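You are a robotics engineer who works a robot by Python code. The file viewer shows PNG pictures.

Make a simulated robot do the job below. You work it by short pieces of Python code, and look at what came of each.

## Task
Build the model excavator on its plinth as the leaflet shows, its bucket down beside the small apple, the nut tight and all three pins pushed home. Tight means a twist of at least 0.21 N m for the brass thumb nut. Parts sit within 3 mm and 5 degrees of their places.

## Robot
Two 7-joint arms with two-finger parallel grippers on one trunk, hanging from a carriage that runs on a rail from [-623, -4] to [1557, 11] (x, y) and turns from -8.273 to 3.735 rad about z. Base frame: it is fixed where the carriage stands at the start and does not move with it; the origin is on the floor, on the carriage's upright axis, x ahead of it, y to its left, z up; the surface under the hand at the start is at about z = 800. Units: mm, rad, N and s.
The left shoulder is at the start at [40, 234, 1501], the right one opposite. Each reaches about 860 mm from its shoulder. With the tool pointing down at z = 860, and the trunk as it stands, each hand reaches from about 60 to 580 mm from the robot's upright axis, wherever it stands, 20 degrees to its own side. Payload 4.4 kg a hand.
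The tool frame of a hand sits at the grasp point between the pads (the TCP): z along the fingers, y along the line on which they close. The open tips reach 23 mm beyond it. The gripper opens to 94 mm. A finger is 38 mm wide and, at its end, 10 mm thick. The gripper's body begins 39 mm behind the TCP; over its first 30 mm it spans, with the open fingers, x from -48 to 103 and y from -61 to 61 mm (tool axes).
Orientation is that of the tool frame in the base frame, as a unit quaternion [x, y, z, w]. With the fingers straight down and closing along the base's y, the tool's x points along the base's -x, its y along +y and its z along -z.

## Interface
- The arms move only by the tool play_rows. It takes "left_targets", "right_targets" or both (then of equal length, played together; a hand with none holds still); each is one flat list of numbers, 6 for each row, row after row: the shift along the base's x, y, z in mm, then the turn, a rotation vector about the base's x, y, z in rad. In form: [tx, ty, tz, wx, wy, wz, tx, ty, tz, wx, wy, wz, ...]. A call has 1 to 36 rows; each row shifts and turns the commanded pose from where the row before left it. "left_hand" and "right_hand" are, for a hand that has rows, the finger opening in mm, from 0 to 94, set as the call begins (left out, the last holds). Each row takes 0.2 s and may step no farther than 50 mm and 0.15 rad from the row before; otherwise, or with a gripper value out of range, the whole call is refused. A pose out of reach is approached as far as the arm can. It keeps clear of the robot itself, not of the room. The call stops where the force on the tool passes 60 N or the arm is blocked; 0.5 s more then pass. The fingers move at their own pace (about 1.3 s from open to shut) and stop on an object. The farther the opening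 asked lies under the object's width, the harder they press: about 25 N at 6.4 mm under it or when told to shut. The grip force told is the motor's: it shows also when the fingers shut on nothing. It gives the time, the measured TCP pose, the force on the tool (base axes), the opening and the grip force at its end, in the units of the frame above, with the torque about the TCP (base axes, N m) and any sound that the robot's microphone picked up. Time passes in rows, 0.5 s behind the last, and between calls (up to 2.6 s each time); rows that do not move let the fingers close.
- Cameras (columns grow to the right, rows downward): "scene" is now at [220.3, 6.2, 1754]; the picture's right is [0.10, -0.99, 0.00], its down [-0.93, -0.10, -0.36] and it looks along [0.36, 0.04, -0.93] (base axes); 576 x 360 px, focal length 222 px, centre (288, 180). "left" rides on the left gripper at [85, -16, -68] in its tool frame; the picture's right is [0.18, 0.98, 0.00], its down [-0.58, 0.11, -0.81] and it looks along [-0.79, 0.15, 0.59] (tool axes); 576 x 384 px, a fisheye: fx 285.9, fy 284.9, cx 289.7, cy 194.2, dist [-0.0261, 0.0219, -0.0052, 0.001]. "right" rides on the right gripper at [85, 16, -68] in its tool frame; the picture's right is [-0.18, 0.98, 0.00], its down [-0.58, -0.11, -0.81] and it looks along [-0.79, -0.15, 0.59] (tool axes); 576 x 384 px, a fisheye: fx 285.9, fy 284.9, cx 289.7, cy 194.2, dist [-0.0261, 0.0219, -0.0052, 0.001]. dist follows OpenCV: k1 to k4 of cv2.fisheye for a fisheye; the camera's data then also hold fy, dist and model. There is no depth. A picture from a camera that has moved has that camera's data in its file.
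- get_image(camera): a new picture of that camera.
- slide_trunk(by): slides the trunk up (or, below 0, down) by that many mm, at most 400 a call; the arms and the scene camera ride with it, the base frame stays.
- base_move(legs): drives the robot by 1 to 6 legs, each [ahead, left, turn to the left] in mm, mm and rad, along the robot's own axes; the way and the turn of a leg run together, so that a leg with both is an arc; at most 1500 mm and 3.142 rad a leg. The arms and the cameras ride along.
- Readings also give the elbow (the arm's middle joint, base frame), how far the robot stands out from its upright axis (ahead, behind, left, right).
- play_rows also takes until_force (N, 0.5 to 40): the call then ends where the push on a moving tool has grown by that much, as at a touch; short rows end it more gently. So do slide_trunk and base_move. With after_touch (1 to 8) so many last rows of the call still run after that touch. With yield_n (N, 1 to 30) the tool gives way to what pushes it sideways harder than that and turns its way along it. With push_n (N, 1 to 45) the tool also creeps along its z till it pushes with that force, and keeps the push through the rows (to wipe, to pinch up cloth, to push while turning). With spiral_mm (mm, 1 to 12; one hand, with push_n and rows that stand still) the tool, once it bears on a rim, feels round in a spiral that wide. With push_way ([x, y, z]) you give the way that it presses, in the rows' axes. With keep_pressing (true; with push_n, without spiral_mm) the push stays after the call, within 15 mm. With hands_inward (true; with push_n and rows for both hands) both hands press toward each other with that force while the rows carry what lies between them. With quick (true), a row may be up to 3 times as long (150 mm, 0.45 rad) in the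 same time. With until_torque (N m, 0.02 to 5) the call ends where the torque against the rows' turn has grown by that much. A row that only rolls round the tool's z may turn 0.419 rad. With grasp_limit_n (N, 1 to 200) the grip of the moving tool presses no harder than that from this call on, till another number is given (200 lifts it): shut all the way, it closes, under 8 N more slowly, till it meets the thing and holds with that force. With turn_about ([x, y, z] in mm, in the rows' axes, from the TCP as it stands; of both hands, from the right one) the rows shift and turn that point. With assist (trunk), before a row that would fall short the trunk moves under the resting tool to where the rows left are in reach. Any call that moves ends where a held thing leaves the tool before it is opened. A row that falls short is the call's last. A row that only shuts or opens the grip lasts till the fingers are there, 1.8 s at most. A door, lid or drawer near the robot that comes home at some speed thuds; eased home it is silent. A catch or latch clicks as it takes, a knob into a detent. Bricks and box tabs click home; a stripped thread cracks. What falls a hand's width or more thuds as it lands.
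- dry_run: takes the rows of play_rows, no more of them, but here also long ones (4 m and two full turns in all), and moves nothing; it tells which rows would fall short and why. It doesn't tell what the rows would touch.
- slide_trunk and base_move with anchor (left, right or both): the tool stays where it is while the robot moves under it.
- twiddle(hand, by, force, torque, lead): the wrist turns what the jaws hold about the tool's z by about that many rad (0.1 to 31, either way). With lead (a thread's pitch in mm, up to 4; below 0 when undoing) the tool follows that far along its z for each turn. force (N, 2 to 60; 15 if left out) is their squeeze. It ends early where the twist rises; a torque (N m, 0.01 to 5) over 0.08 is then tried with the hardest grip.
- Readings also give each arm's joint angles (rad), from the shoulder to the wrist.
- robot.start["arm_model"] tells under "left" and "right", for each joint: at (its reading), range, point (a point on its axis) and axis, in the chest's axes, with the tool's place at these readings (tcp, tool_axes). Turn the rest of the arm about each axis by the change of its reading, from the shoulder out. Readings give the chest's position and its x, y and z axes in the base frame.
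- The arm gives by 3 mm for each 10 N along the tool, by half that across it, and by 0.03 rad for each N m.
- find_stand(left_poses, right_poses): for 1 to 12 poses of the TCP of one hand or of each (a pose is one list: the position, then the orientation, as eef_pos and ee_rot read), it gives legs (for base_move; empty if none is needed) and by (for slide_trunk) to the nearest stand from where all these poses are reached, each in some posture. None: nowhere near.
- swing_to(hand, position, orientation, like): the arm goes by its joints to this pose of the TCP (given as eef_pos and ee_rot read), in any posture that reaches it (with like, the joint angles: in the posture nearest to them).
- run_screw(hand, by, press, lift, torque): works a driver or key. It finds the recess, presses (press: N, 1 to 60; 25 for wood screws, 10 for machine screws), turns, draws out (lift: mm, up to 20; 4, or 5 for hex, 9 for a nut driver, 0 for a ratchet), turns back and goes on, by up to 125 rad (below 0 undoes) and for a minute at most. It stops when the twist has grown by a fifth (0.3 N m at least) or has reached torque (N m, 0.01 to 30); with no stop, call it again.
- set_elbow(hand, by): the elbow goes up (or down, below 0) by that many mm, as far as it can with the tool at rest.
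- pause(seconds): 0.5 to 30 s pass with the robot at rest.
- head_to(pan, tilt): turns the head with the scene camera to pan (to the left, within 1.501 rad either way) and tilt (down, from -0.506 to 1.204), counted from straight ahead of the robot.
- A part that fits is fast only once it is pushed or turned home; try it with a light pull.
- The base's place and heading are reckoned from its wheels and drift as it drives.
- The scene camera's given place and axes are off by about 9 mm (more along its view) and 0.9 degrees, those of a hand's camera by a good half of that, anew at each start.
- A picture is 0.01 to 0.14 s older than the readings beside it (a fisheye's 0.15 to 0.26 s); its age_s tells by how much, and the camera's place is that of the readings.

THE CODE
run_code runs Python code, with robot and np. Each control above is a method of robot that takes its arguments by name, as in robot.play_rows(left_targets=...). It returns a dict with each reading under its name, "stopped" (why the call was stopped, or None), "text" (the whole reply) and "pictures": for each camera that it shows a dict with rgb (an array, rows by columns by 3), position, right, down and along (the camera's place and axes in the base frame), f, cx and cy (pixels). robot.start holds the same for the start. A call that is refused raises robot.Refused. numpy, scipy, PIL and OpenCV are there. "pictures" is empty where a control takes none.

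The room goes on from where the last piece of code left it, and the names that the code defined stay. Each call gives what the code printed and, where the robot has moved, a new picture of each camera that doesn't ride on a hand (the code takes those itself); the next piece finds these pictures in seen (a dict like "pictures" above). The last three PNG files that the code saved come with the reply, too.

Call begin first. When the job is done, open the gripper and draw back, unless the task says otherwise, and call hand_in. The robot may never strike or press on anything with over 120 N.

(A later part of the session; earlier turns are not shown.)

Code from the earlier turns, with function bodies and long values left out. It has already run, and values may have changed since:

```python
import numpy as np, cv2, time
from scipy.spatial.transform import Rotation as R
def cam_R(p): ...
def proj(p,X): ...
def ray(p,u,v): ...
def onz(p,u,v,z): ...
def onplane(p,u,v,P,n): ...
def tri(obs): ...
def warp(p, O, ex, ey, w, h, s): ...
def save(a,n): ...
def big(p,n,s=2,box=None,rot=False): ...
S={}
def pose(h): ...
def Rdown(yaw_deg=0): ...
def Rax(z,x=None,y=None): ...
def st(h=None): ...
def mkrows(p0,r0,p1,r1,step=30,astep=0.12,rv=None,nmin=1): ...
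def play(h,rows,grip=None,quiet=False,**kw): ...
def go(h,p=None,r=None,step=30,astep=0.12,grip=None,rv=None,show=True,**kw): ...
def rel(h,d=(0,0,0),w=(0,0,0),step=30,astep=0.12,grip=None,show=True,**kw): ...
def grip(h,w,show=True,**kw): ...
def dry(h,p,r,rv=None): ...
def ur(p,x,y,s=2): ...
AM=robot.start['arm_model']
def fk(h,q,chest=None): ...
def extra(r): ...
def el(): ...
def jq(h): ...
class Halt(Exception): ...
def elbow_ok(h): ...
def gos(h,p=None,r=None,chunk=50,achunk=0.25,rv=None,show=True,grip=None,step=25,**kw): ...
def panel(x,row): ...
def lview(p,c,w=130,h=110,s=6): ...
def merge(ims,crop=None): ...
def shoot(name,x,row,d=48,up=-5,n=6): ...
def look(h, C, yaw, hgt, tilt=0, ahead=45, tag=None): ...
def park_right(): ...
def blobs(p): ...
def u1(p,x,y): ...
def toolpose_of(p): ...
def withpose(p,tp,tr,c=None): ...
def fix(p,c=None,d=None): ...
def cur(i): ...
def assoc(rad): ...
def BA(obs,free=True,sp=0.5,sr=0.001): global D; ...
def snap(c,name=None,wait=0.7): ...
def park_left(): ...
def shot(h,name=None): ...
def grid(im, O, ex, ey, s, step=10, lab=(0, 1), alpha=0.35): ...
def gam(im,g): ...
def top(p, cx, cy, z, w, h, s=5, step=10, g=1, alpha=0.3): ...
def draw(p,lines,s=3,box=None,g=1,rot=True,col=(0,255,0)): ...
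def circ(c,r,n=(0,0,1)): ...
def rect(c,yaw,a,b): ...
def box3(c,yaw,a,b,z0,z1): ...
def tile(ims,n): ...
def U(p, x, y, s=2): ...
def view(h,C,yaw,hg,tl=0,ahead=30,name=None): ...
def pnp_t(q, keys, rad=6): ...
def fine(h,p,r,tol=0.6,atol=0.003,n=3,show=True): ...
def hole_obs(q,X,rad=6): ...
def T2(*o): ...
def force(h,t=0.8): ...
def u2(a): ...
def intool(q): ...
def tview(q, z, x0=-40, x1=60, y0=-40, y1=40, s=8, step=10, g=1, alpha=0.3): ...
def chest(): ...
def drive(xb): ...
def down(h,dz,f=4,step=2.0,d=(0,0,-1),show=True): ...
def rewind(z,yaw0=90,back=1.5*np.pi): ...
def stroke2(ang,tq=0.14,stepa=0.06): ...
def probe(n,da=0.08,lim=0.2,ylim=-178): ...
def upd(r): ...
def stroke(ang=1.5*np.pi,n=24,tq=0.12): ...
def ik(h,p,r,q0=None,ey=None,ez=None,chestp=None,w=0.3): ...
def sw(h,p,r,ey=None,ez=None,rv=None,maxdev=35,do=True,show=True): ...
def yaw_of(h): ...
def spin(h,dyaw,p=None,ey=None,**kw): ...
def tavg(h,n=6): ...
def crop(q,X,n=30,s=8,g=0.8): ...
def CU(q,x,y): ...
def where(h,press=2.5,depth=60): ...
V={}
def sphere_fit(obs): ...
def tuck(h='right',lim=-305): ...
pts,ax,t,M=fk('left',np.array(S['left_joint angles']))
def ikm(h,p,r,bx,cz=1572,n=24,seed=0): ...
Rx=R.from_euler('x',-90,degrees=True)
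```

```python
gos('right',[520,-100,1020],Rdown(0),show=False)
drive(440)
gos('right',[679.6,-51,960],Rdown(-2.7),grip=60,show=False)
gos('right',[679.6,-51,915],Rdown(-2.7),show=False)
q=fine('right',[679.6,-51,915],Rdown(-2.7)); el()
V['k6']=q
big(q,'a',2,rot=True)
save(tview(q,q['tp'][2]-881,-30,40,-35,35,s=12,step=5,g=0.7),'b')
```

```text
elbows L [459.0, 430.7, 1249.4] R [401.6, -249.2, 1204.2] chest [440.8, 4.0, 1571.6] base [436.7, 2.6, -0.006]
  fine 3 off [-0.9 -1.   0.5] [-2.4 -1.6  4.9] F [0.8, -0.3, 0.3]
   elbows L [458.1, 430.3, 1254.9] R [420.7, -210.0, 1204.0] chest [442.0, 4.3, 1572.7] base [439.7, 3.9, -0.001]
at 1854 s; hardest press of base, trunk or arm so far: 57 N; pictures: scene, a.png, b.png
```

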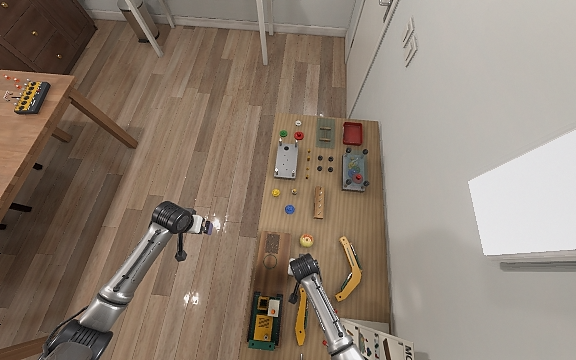

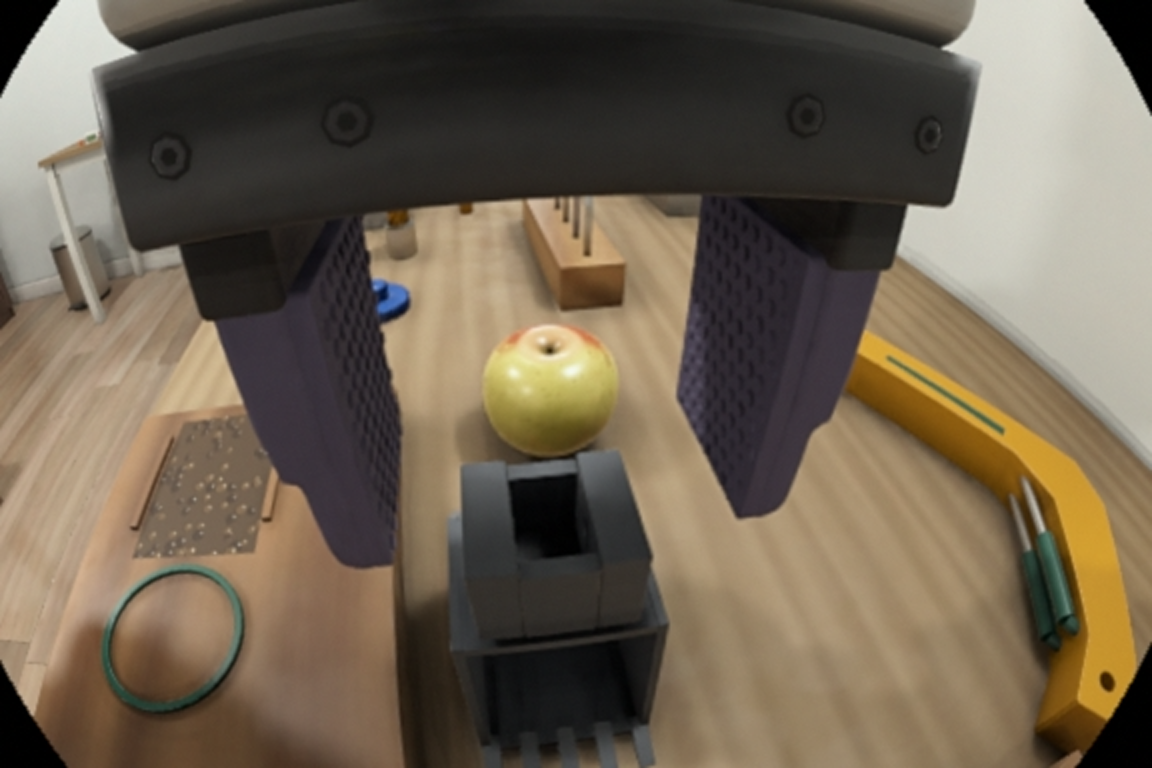

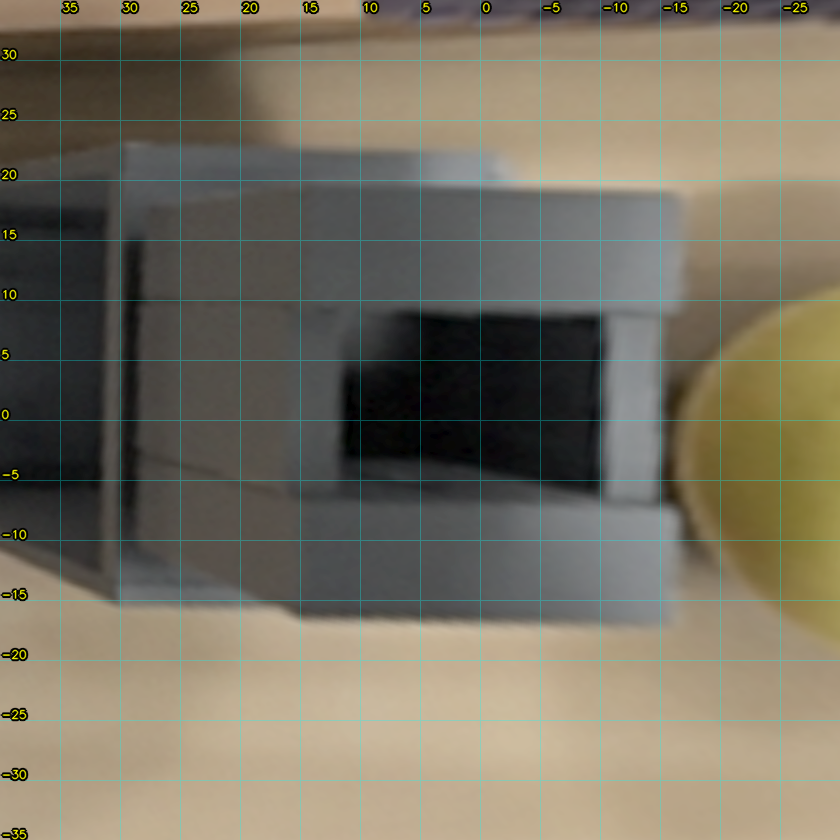

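```python
go('right',[679.5,-50.8,900],Rdown(-3.4),grip=48,show=False)
q=fine('right',[679.5,-50.8,900],Rdown(-3.4),n=2)
down('right',q['tp'][2]-886,f=4)
grip('right',0,grasp_limit_n=200); print(force('right'))
q0=shot('right'); print(q0['tp'],yaw_of('right'))
rel('right',[0,0,12],step=4); print(force('right'))
rel('right',[0,0,45],step=10)
q=shot('right'); V['k7']=q
big(q,'a',2,rot=True)
save(tile([tview(q0,q0['tp'][2]-881,-25,25,-25,25,s=12,step=5,g=0.6),tview(q,q0['tp'][2]-881,-25,25,-25,25,s=12,step=5,g=0.6)],2),'b')
```

```text
fine 2 off [0.4 0.7 0.2] [-3.5 -0.7  1.9] F [0.1, 0.7, 0.9]
  down free [679.0, -51.0, 886.6] F [-0.5  0.6  0.3] T [0.   0.03 0.  ] w 47.9  
R p [678.8 -51.2 886.4] x [-0.998  0.064  0.006] z [-0.006 -0.006 -1.   ] F [0.2, -0.5, -0.8] T [-0.08, -0.01, 0.01] w 36.7 g 25.4
(array([-0.5, -0.6,  0.4]), array([-0.02, -0.01,  0.01]))
[679.524 -50.064 885.75 ] -3.6703760668566354
R p [680.1 -49.8 899. ] x [-0.998  0.064  0.006] z [-0.006 -0.004 -1.   ] F [-0.5, 0.5, -0.6] T [0.0, 0.01, 0.0] w 36.7 g 24.8
(array([ 0.1, -0.1, -0.6]), array([-0.03, -0.03, -0.02]))
R p [680.3 -51.4 942.3] x [-0.998  0.064  0.006] z [-0.006 -0.004 -1.   ] F [0.5, -0.6, -1.1] T [-0.01, 0.02, 0.01] w 36.7 g 25.0
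at 1867 s; hardest press of base, trunk or arm so far: 57 N; pictures: scene, a.png, b.png
```

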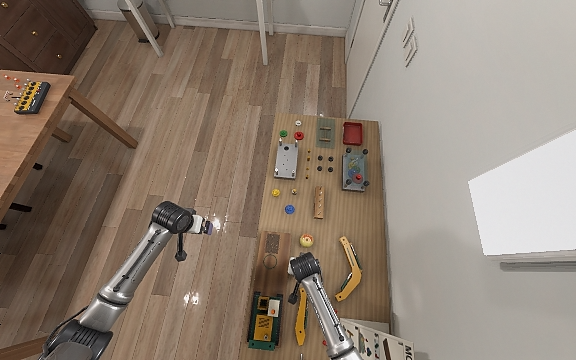

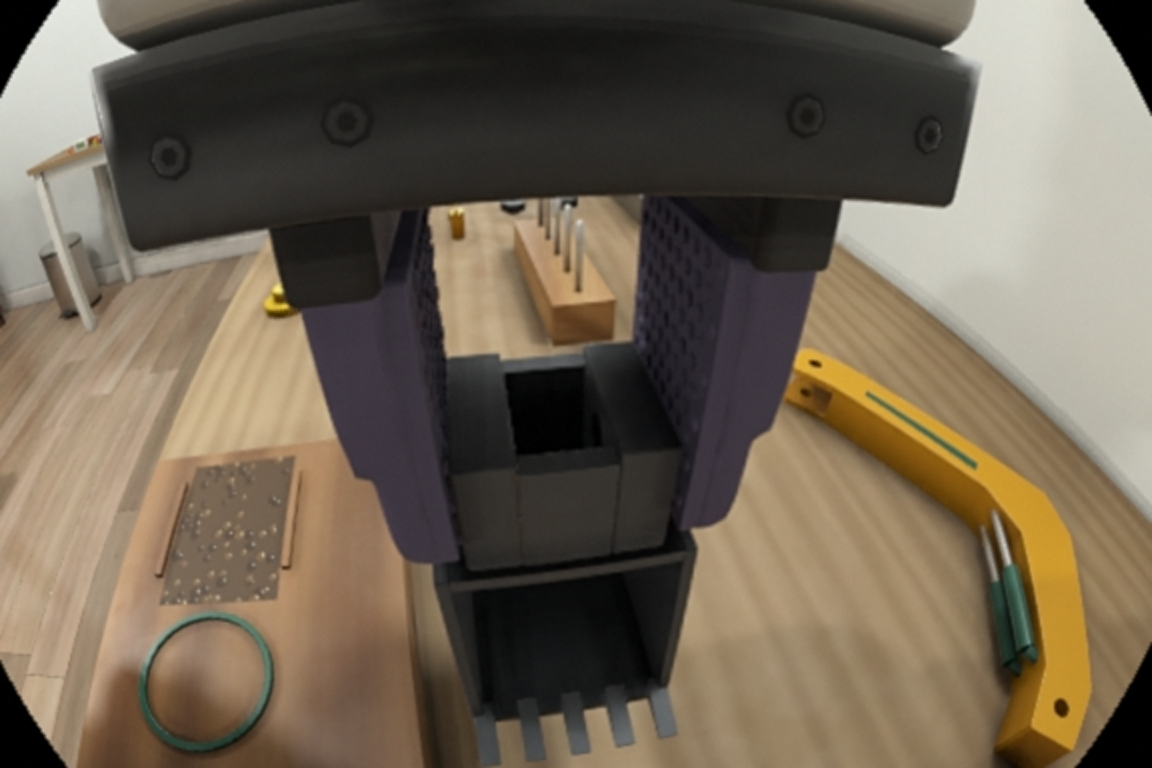

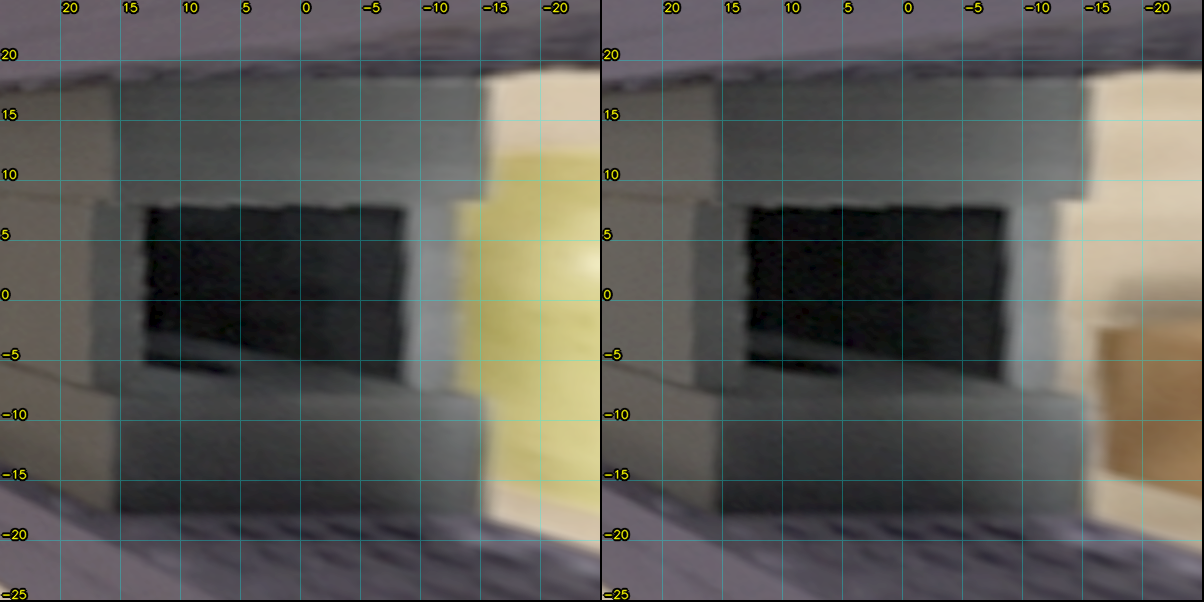

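```python
Rk=R.from_euler('z',3.7+0.1,degrees=True)*q0['tr']
gos('right',[700,20,950],Rk,show=False)
gos('right',[766.3,75.3,935],Rk,show=False)
go('right',[766.3,75.3,915],Rk,step=8,show=False)
q=fine('right',[766.3,75.3,915],Rk); el(); jq('right')
big(q,'a',2,rot=True)
save(top(q,740,75,820.5,120,90,s=8,g=0.8),'b')
```

```text
fine 3 off [-0.1 -0.9 -0.2] [-6.4  3.9  5.5] F [-1.0, -1.2, -0.3]
   elbows L [460.2, 431.6, 1252.7] R [581.3, -151.0, 1220.4] chest [440.5, 2.8, 1572.5] base [439.7, 3.9, -0.001]
   q right [0.23, -0.15, -0.935, 0.953, 0.105, -1.227, 0.89]
at 1877 s; hardest press of base, trunk or arm so far: 57 N; pictures: scene, a.png, b.png
```

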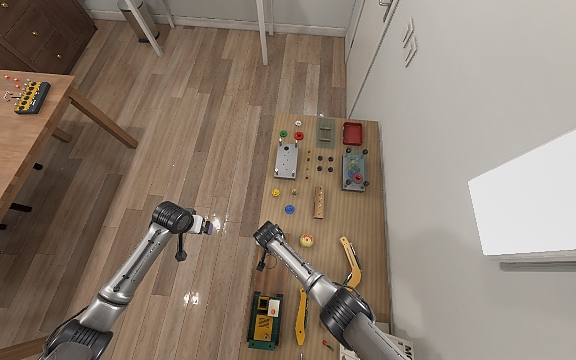

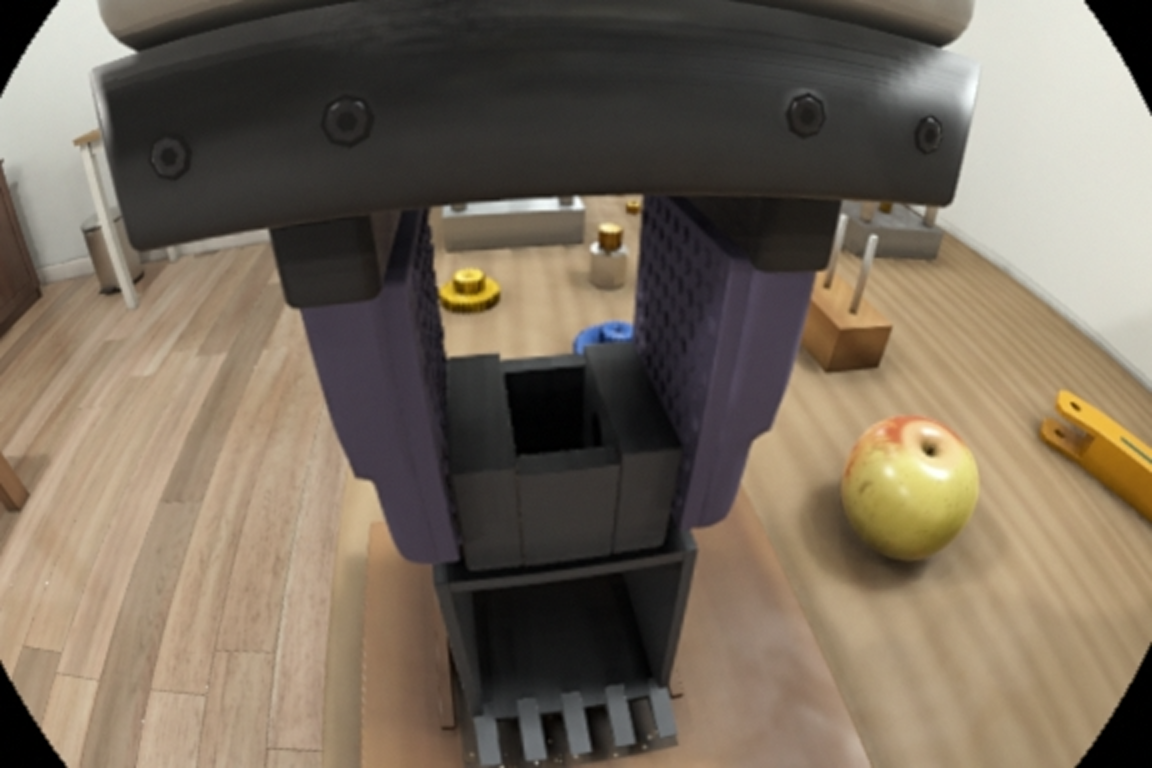

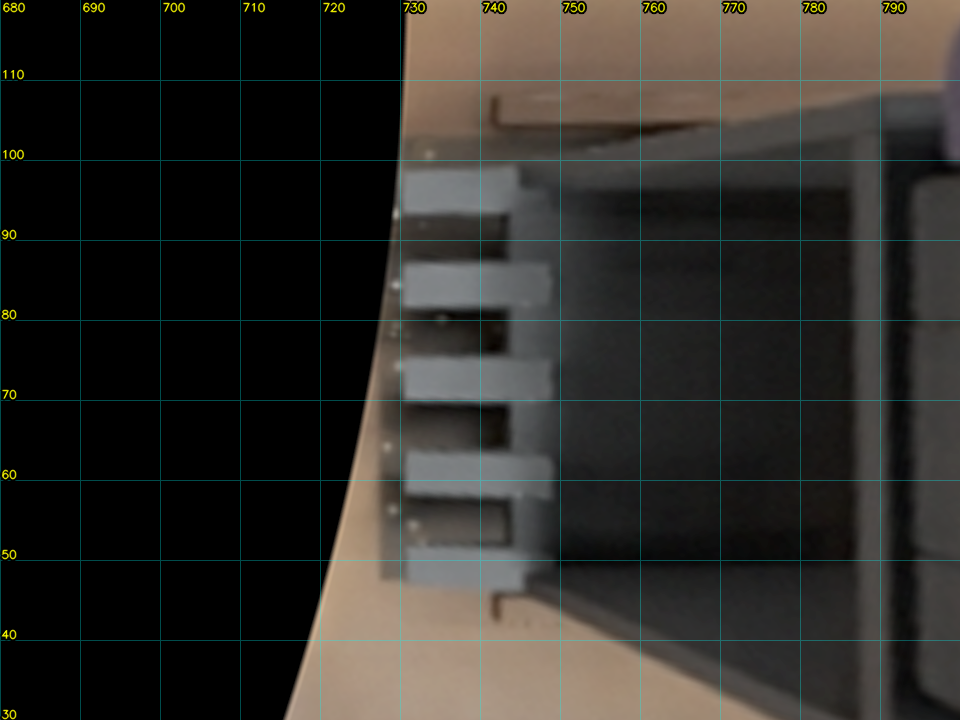

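```python
q=fine('right',[767.0,75.8,911],Rk,n=3)
down('right',8,f=3,step=1)
q=shot('right'); print(q['tp'],(q['tr']*Rk.inv()).as_rotvec().round(4))
save(top(q,760,75,820.5,80,90,s=10,g=0.8,step=5),'b')
```

```text
fine 2 off [-0.  -0.4  0.5] [ 0.9 -1.1  1.2] F [-0.4, 0.1, 0.4]
  down STOP [766.1, 75.5, 906.3] F [-0.2  0.7  1.1] T [0.03 0.03 0.  ] w 36.7  
[767.02   75.571 906.567] [ 0.001 -0.002  0.001]
at 1884 s; hardest press of base, trunk or arm so far: 57 N; pictures: scene, b.png
```

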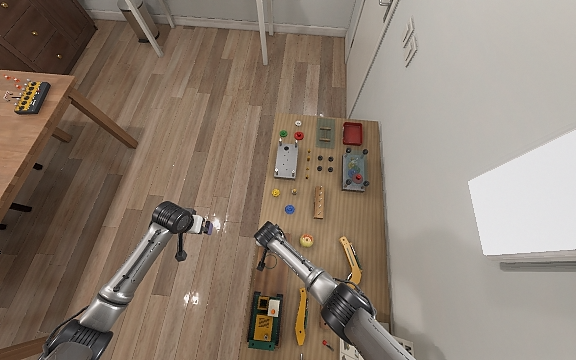

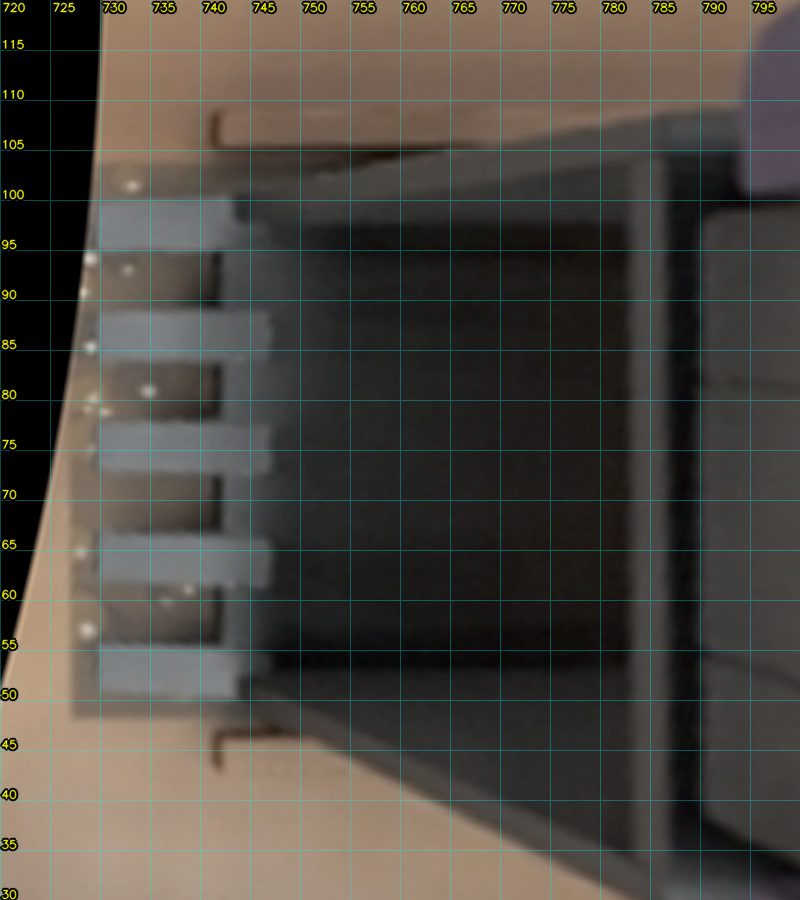

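```python
rel('right',[0,0.6,0],show=False); print(force('right'))
grip('right',52)
rel('right',[0,0,45],step=10)
q=shot('right'); V['k8']=q
a=top(q,760,75,820.5,80,90,s=8,g=0.8,step=5); b=top(q,767,75,901.5,60,60,s=12,g=0.7,step=5)
gos('right',[790,-20,960],Rdown(0),grip=80,show=False)
gos('right',[795.2,-72.9,900],Rdown(0),show=False)
q=fine('right',[795.2,-72.9,900],Rdown(0),n=1); V['a1']=q; el()
big(q,'a',2,rot=True); save(tile([a,b],2),'b')
```

```text
(array([ 0.5, -0.3,  0.9]), array([ 0.01,  0.01, -0.01]))
R p [766.5  76.7 906.2] x [-1.    -0.004  0.004] z [-0.004 -0.004 -1.   ] F [0.4, 0.7, -0.3] T [0.03, 0.03, 0.01] w 51.3 g 0.0
R p [766.9  76.  951.9] x [-1.    -0.004  0.004] z [-0.004 -0.004 -1.   ] F [0.2, 0.4, -0.3] T [0.0, 0.0, 0.0] w 51.3 g 0.1
  fine 1 off [-0.1  0.1  0.5] [ 3.7  0.5 -0.7] F [0.6, -0.7, -0.1]
   elbows L [460.3, 433.5, 1252.1] R [580.0, -268.5, 1213.7] chest [440.5, 2.8, 1572.3] base [439.7, 3.9, -0.001]
at 1894 s; hardest press of base, trunk or arm so far: 57 N; pictures: scene, a.png, b.png
```

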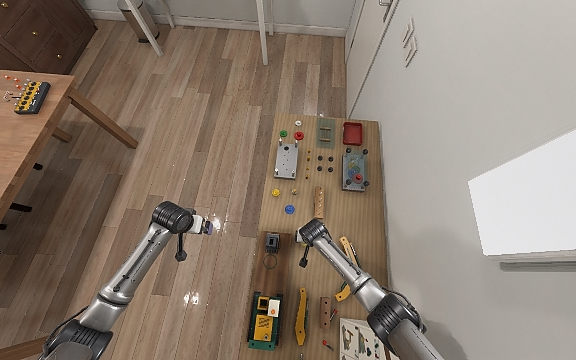

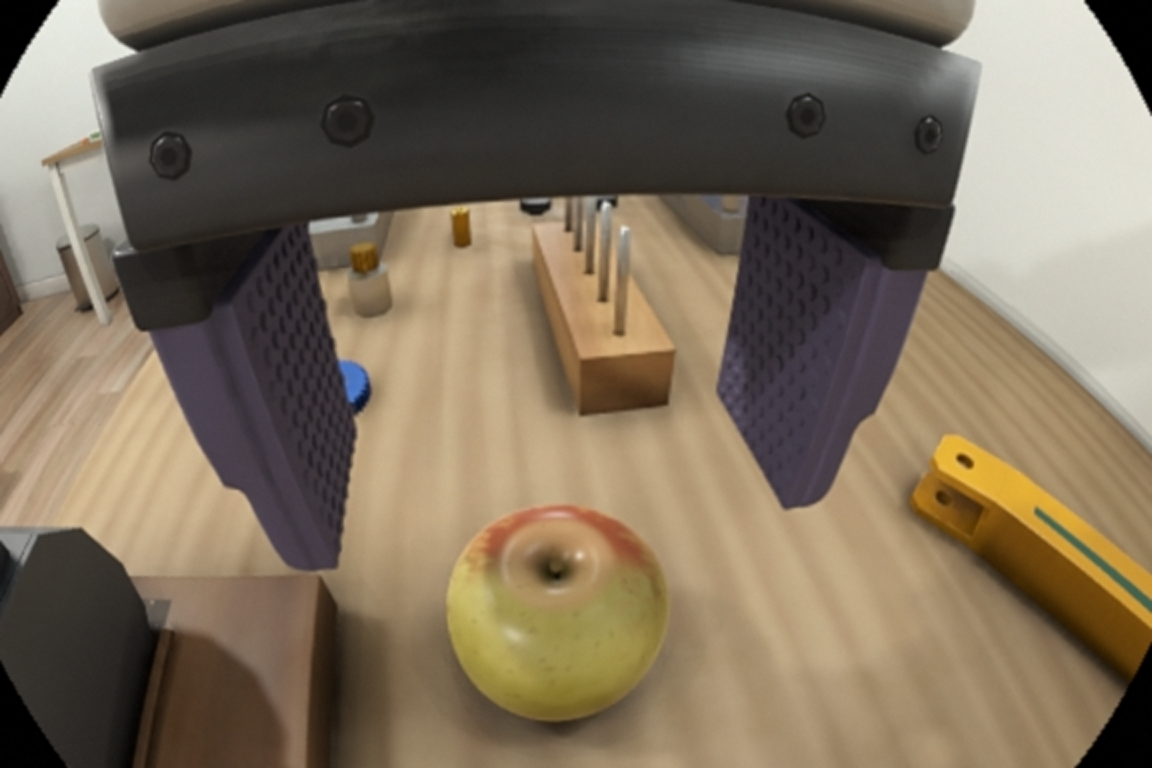

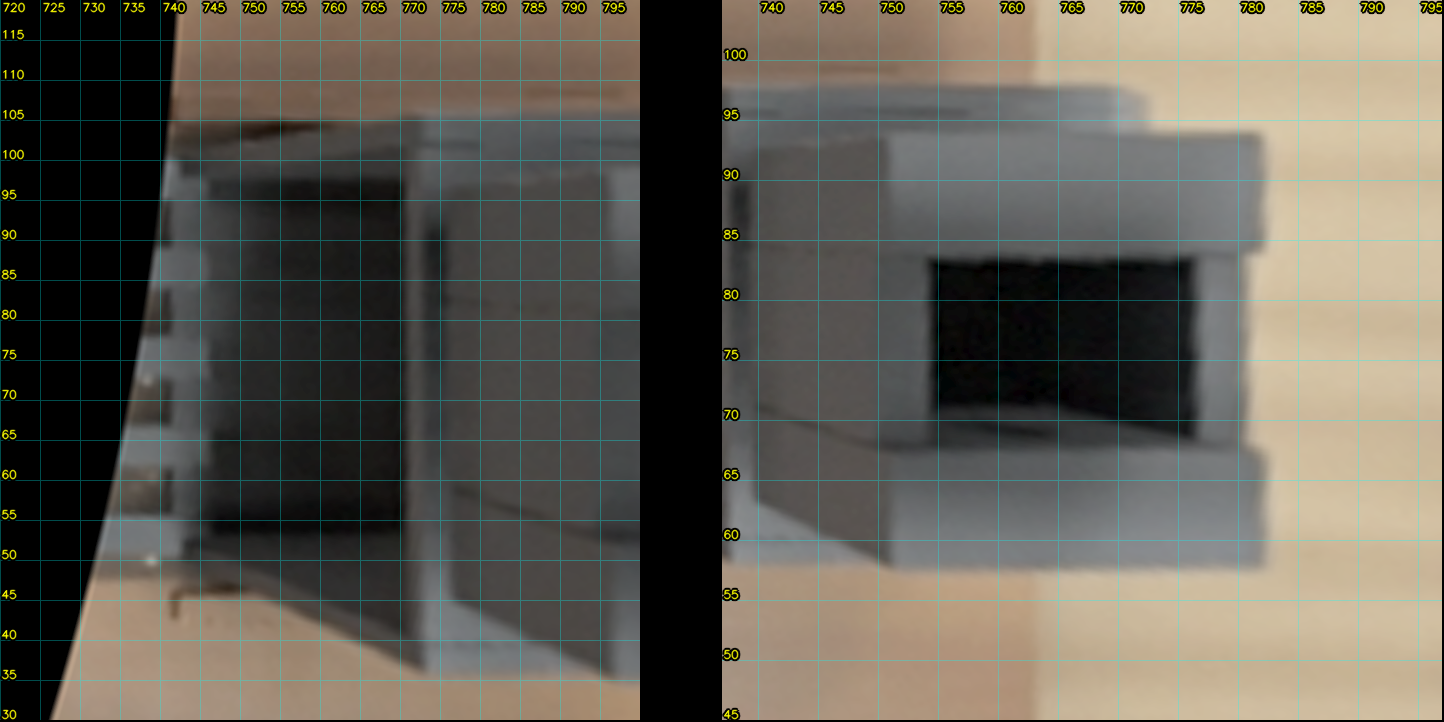

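```python
fit=sphere_fit([(V['k1'],[(487,372),(613,372),(551,310),(548,438)]),(V['k2'],[(492,552),(647,552),(570,482),(568,633)]),(V['a1'],[(446,607),(668,607),(557,505),(555,720)]),(V['k6'],[(483,388),(619,388),(550,324)])]); print(fit)
print(T2(U(V['k1'],552,352),U(V['k2'],571,545),U(V['a1'],557,571),U(V['k6'],549,347)))
A=fit[0]
go('right',[A[0],A[1],860],Rdown(0),step=10,show=False)
q=fine('right',[A[0],A[1],850],Rdown(0),n=2)
down('right',q['tp'][2]-834,f=3)
grip('right',0,grasp_limit_n=10); print(force('right'))
qa0=shot('right'); print(qa0['tp'])
rel('right',[0,0,15],step=5); print(force('right'))
rel('right',[0,0,45],step=10)
q=shot('right'); V['a2']=q
save(tile([big(qa0,None,2,(150,0,430,260),rot=True),big(q,None,2,(150,0,430,260),rot=True)],2),'a')
```

```text
(array([795.1, -72.9, 821.9,  29.4]), np.float64(0.9))
[794.4  -72.3  844.4    1.58]
  fine 2 off [ 1.4 -0.7  0.5] [-4.3 -1.2 -0.8] F [0.3, -0.5, -0.5]
  down free [796.8, -74.2, 835.4] F [-0.1  0.3 -1. ] T [ 0.02 -0.02 -0.03] w 79.7  
R p [796.7 -74.  835.4] x [-1.  0.  0.] z [ 0.     0.002 -1.   ] F [0.5, -0.4, -0.4] T [0.01, 0.0, -0.02] w 56.6 g 7.7
(array([-0.5,  0.2,  0.3]), array([0.01, 0.01, 0.  ]))
[797.303 -73.82  835.356]
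R p [794.9 -73.3 850.3] x [-1.  0.  0.] z [ 0.     0.002 -1.   ] F [0.4, -0.4, -0.6] T [0.03, -0.01, 0.02] w 56.2 g 9.1
(array([ 0.9,  0.4, -0.6]), array([0.06, 0.02, 0.02]))
R p [796.8 -74.  896.7] x [-1.  0.  0.] z [ 0.     0.002 -1.   ] F [-0.4, -0.8, -0.3] T [0.02, 0.01, 0.01] w 56.2 g 9.8
at 1909 s; hardest press of base, trunk or arm so far: 57 N; pictures: scene, a.png
```

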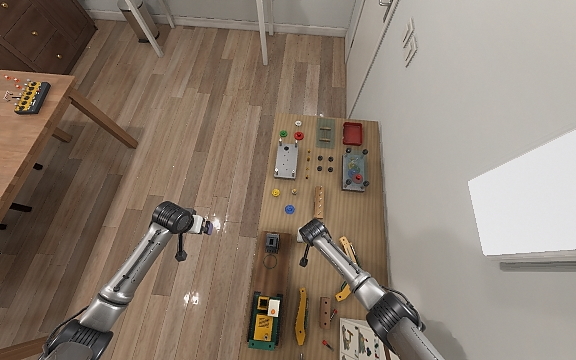

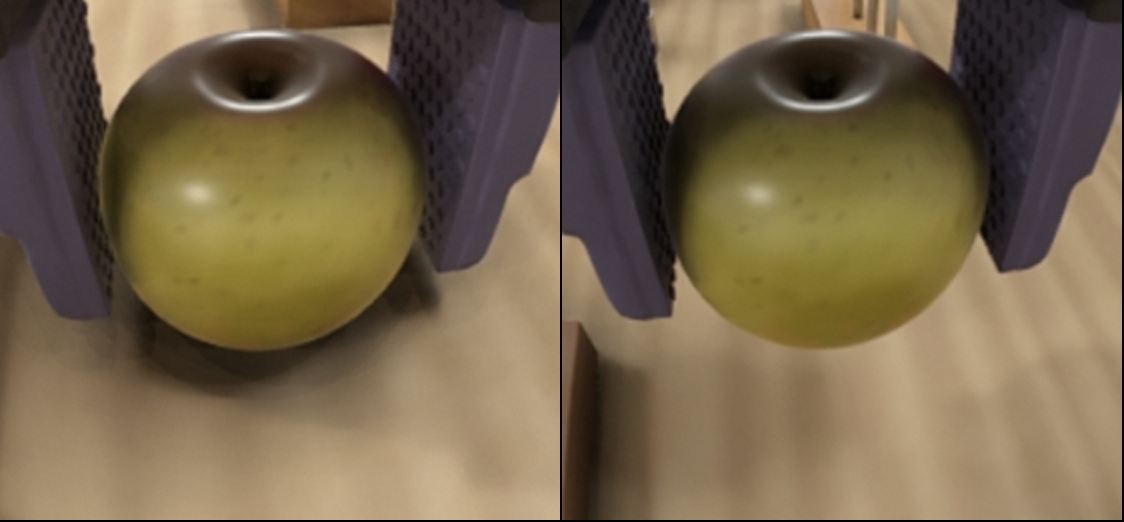

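```python
print(onz(*U(qa0,259+292,88+248),844.4).round(1),qa0['tp'])
gos('right',[690,-40,930],Rdown(0),show=False)
gos('right',[665,-25,935],Rdown(0),show=False)
q=shot('right'); V['a3']=q; el()
save(top(q,710,75,820.5,120,90,s=8,g=0.8),'b'); big(q,'a',2,rot=True)
```

```text
[795.4 -73.2 844.4] [797.303 -73.82  835.356]
   elbows L [457.6, 429.8, 1254.8] R [491.6, -278.4, 1199.6] chest [440.5, 2.8, 1572.8] base [439.7, 3.9, -0.001]
at 1913 s; hardest press of base, trunk or arm so far: 57 N; pictures: scene, b.png, a.png
```

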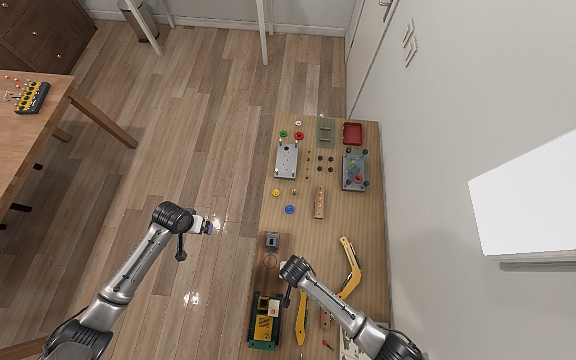

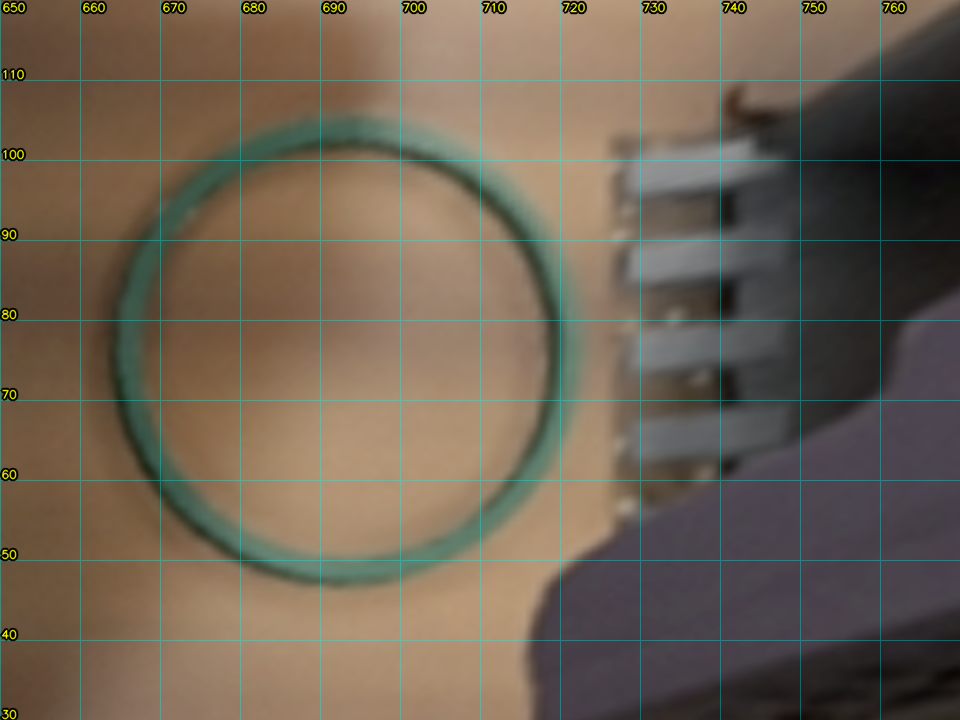

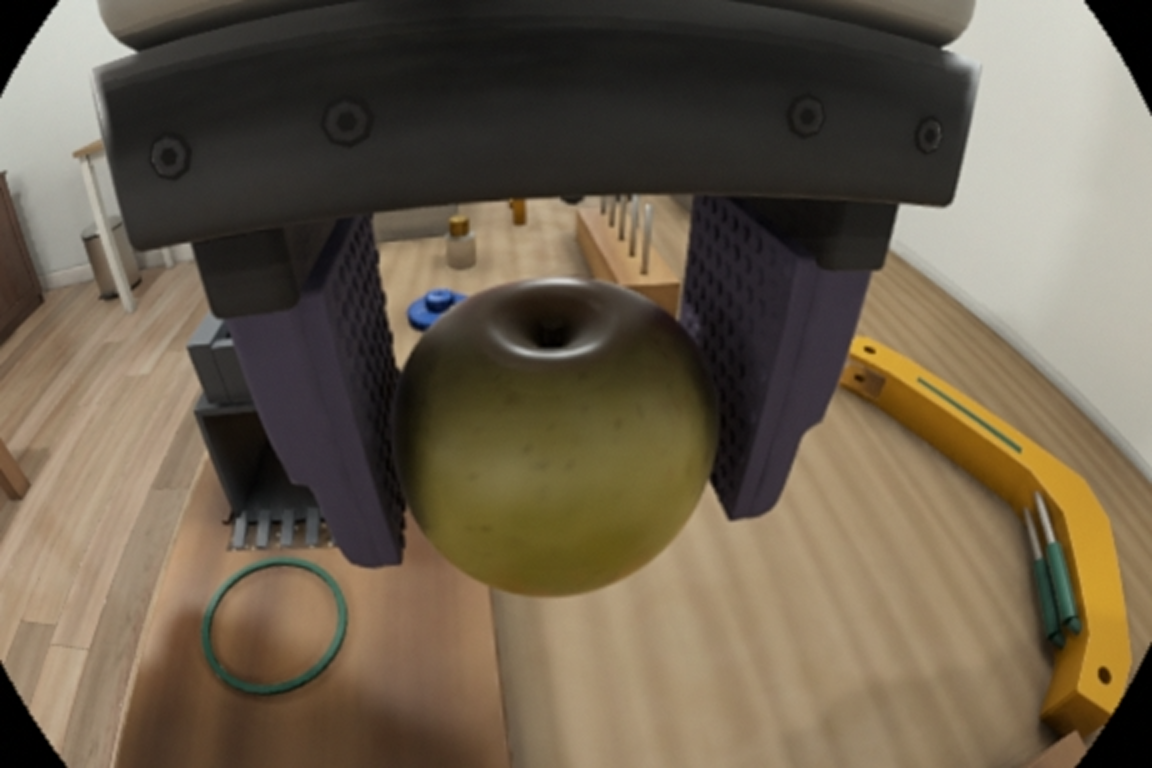

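```python
gos('right',[690,30,945],Rdown(0),show=False)
gos('right',[694.3,75.4,935],Rdown(0),show=False)
go('right',[694.3,75.4,872],Rdown(0),step=8,show=False,until_force=4)
q=fine('right',[694.3,75.4,864],Rdown(0),n=3); el()
down('right',11,f=2.5,step=1)
q=shot('right'); print(q['tp']); big(q,'a',2,rot=True)
```

```text
fine 3 off [-0.  -0.6  0.7] [-9.   4.3 -0.6] F [1.0, -0.5, -0.9]
   elbows L [457.6, 429.8, 1254.8] R [545.7, -147.2, 1216.4] chest [440.5, 2.8, 1572.8] base [439.7, 3.9, -0.001]
  down STOP [693.0, 73.6, 856.4] F [0.7 1.2 0.8] T [0.04 0.   0.01] w 56.2  
[693.018  73.81  855.876]
at 1927 s; hardest press of base, trunk or arm so far: 57 N; pictures: scene, a.png
```

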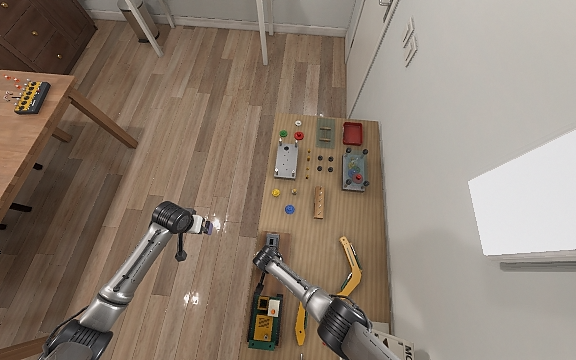

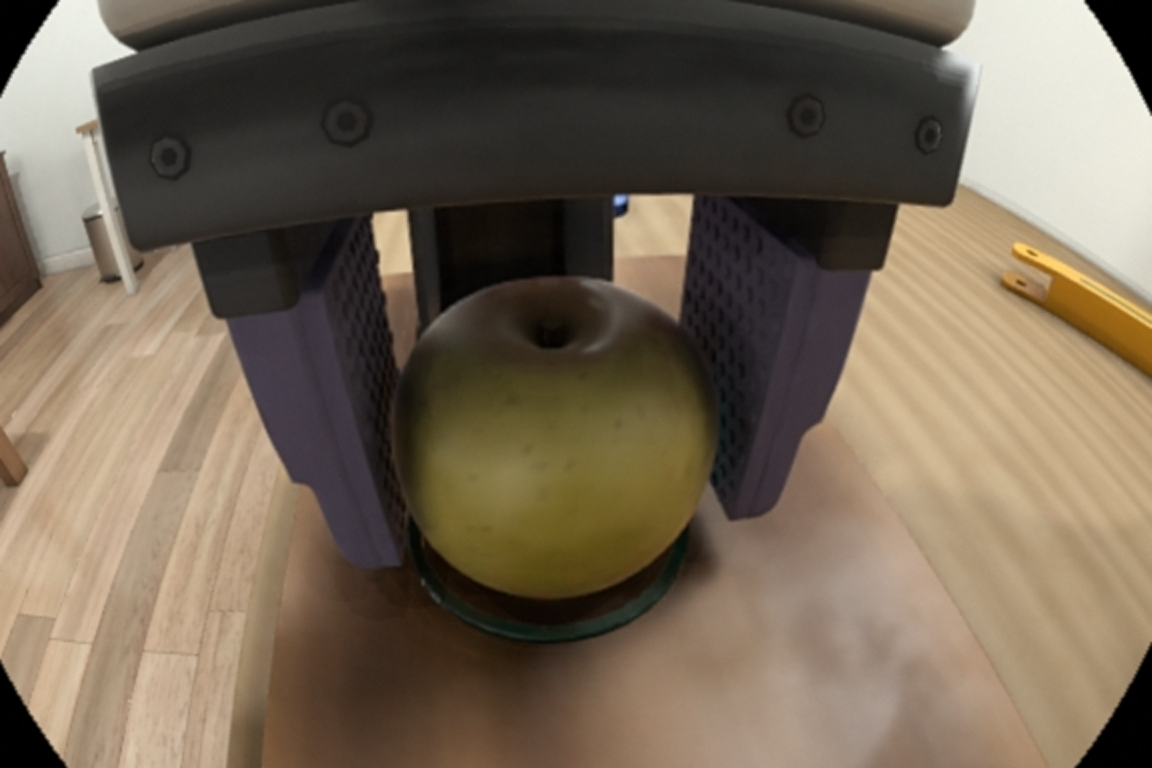

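```python
rel('right',[1.3,1.6,1.5],show=False)
q=fine('right',[694.3,75.4,857.3],Rdown(0),n=3,atol=0.006)
down('right',3,f=2,step=1)
q=shot('right'); print(q['tp'])
save(top(q,692,75,822.5,80,80,s=9,g=0.6,step=5),'b')
```

```text
fine 3 off [-0.  -0.3  1.5] [ 3.  -1.9 -0.2] F [1.0, -0.9, -0.4]
  down STOP [693.2, 75.5, 855.4] F [ 0.3 -0.3 -1.1] T [ 0.03  0.02 -0.03] w 56.2  
[693.959  75.029 855.476]
at 1935 s; hardest press of base, trunk or arm so far: 57 N; pictures: scene, b.png
```

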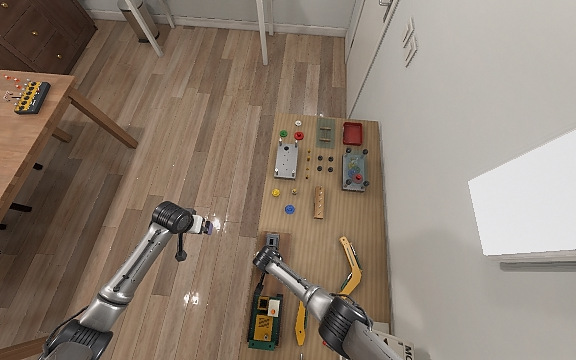

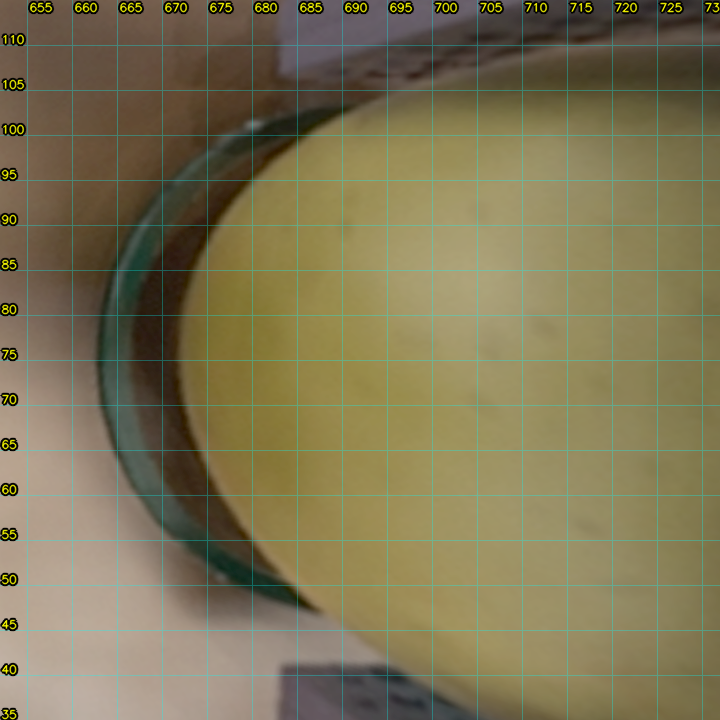

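```python
grip('right',74); robot.pause(seconds=1)
rel('right',[0,0,20],step=5,show=False); rel('right',[0,0,70],step=15)
gos('right',[700,60,990],Rdown(0),grip=94,show=False,grasp_limit_n=200)
qa=view('right',[700,75,820],0,160,tl=25,ahead=30)
qb=view('right',[690,-10,820],0,160,tl=25,ahead=30)
big(qa,'a',2,rot=True); big(qb,'b',2,rot=True); el()
```

```text
R p [693.2  75.4 855.3] x [-1.     0.    -0.002] z [ 0.002  0.004 -1.   ] F [-0.5, 0.5, -0.5] T [-0.01, 0.01, 0.01] w 74.0 g 0.0
R p [693.7  75.7 944.9] x [-1.     0.    -0.004] z [ 0.004  0.004 -1.   ] F [0.1, -0.2, 0.6] T [0.0, 0.05, 0.02] w 74.0 g 0.2
   elbows L [460.1, 432.7, 1252.8] R [577.3, -236.8, 1210.6] chest [440.5, 2.8, 1572.5] base [439.7, 3.9, -0.001]
at 1945 s; hardest press of base, trunk or arm so far: 57 N; pictures: scene, a.png, b.png
```

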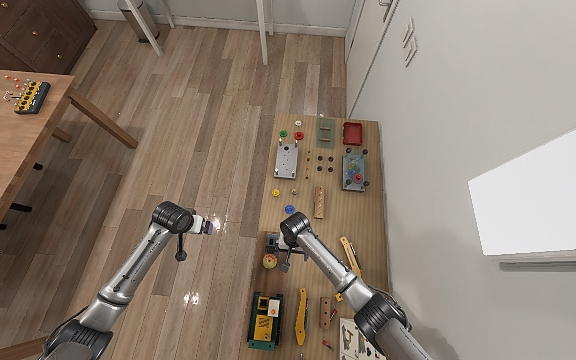

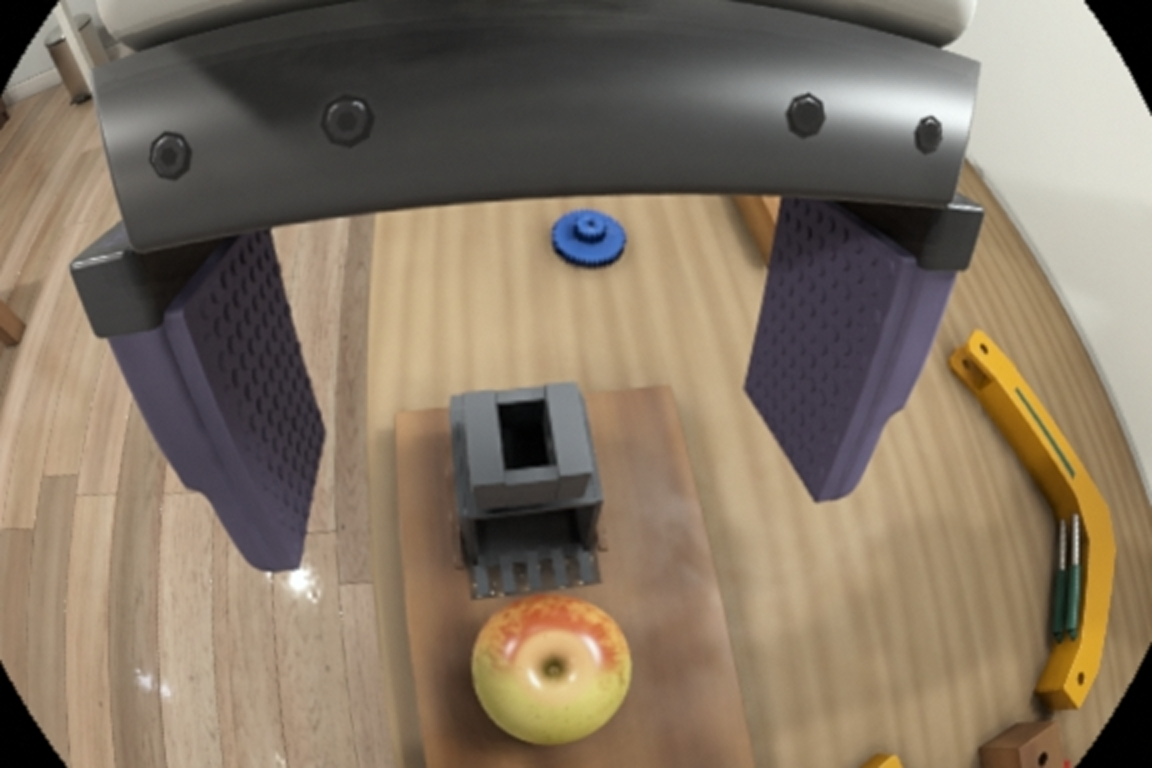

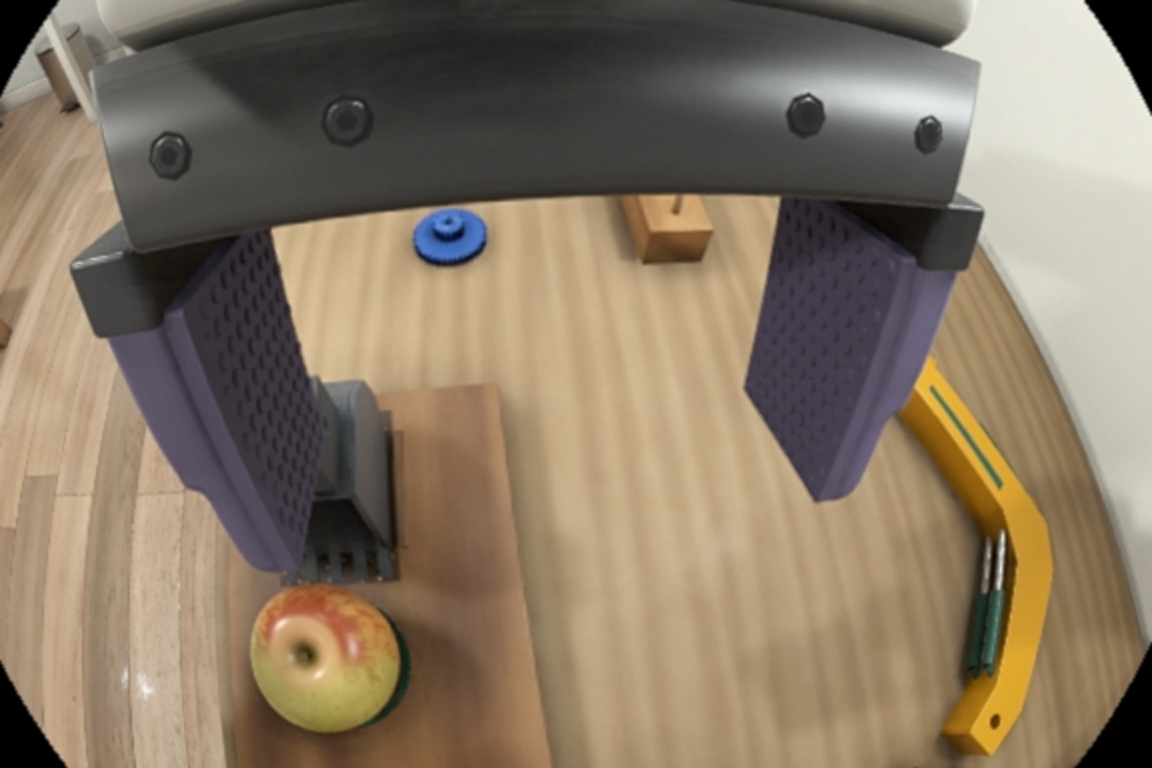

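```python
print(T2(U(qa,555,668),U(qb,304,655)), sphere_fit([(qa,[(472,668),(632,668),(553,595),(552,745)]),(qb,[(251,657),(400,657),(320,584),(330,732)])]))
for p,yw in (([725,-280,825],22),([770,-110,825],22),([740,-140,825],0)):
    for bx,cz in ((480,1470),(520,1470),(560,1470),(560,1400),(620,1350)):
        o=ikm('left',p,Rdown(yw),bx,cz,n=3)
        print(p,bx,cz,[(round(float(a),2),q.round(2).tolist(),e.round(0).tolist()) for a,q,e in o[:1]])
```

```text
[693.5  75.2 867.4   0.1] (array([692.8,  75. , 844.9,  28.9]), np.float64(0.5))
[725, -280, 825] 480 1470 []
[725, -280, 825] 520 1470 []
[725, -280, 825] 560 1470 []
[725, -280, 825] 560 1400 []
[725, -280, 825] 620 1350 []
[770, -110, 825] 480 1470 [(0.19, [0.8, -0.21, -2.21, 1.0, 1.02, -0.89, 2.05], [767.0, 134.0, 1205.0])]
[770, -110, 825] 520 1470 [(0.23, [0.74, -0.17, -2.16, 1.1, 0.88, -0.96, 2.14], [794.0, 145.0, 1190.0])]
[770, -110, 825] 560 1470 [(0.26, [0.67, -0.14, -2.11, 1.17, 0.75, -1.04, 2.2], [815.0, 156.0, 1172.0])]
[770, -110, 825] 560 1400 [(0.27, [0.85, -0.13, -2.17, 1.46, 0.83, -1.14, 2.37], [865.0, 161.0, 1143.0])]
[770, -110, 825] 620 1350 [(0.26, [0.85, -0.14, -2.16, 1.69, 0.78, -1.3, 2.55], [925.0, 157.0, 1094.0])]
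[740, -140, 825] 480 1470 [(0.1, [0.78, -0.3, -2.29, 0.96, 1.06, -0.88, 1.74], [753.0, 101.0, 1207.0])]
[740, -140, 825] 520 1470 [(0.12, [0.74, -0.28, -2.27, 1.05, 0.94, -0.93, 1.84], [783.0, 108.0, 1196.0])]
[740, -140, 825] 560 1470 [(0.14, [0.68, -0.26, -2.24, 1.11, 0.82, -1.0, 1.92], [808.0, 115.0, 1181.0])]
[740, -140, 825] 560 1400 [(0.16, [-0.18, -0.24, -0.91, 1.4, -0.29, -1.48, 0.93], [555.0, 123.0, 1045.0])]
[740, -140, 825] 620 1350 [(0.2, [-0.32, -0.2, -1.01, 1.62, -0.38, -1.62, 0.97], [564.0, 135.0, 1002.0])]
at 1945 s; hardest press of base, trunk or arm so far: 57 N; pictures: none, as the robot has not moved
```

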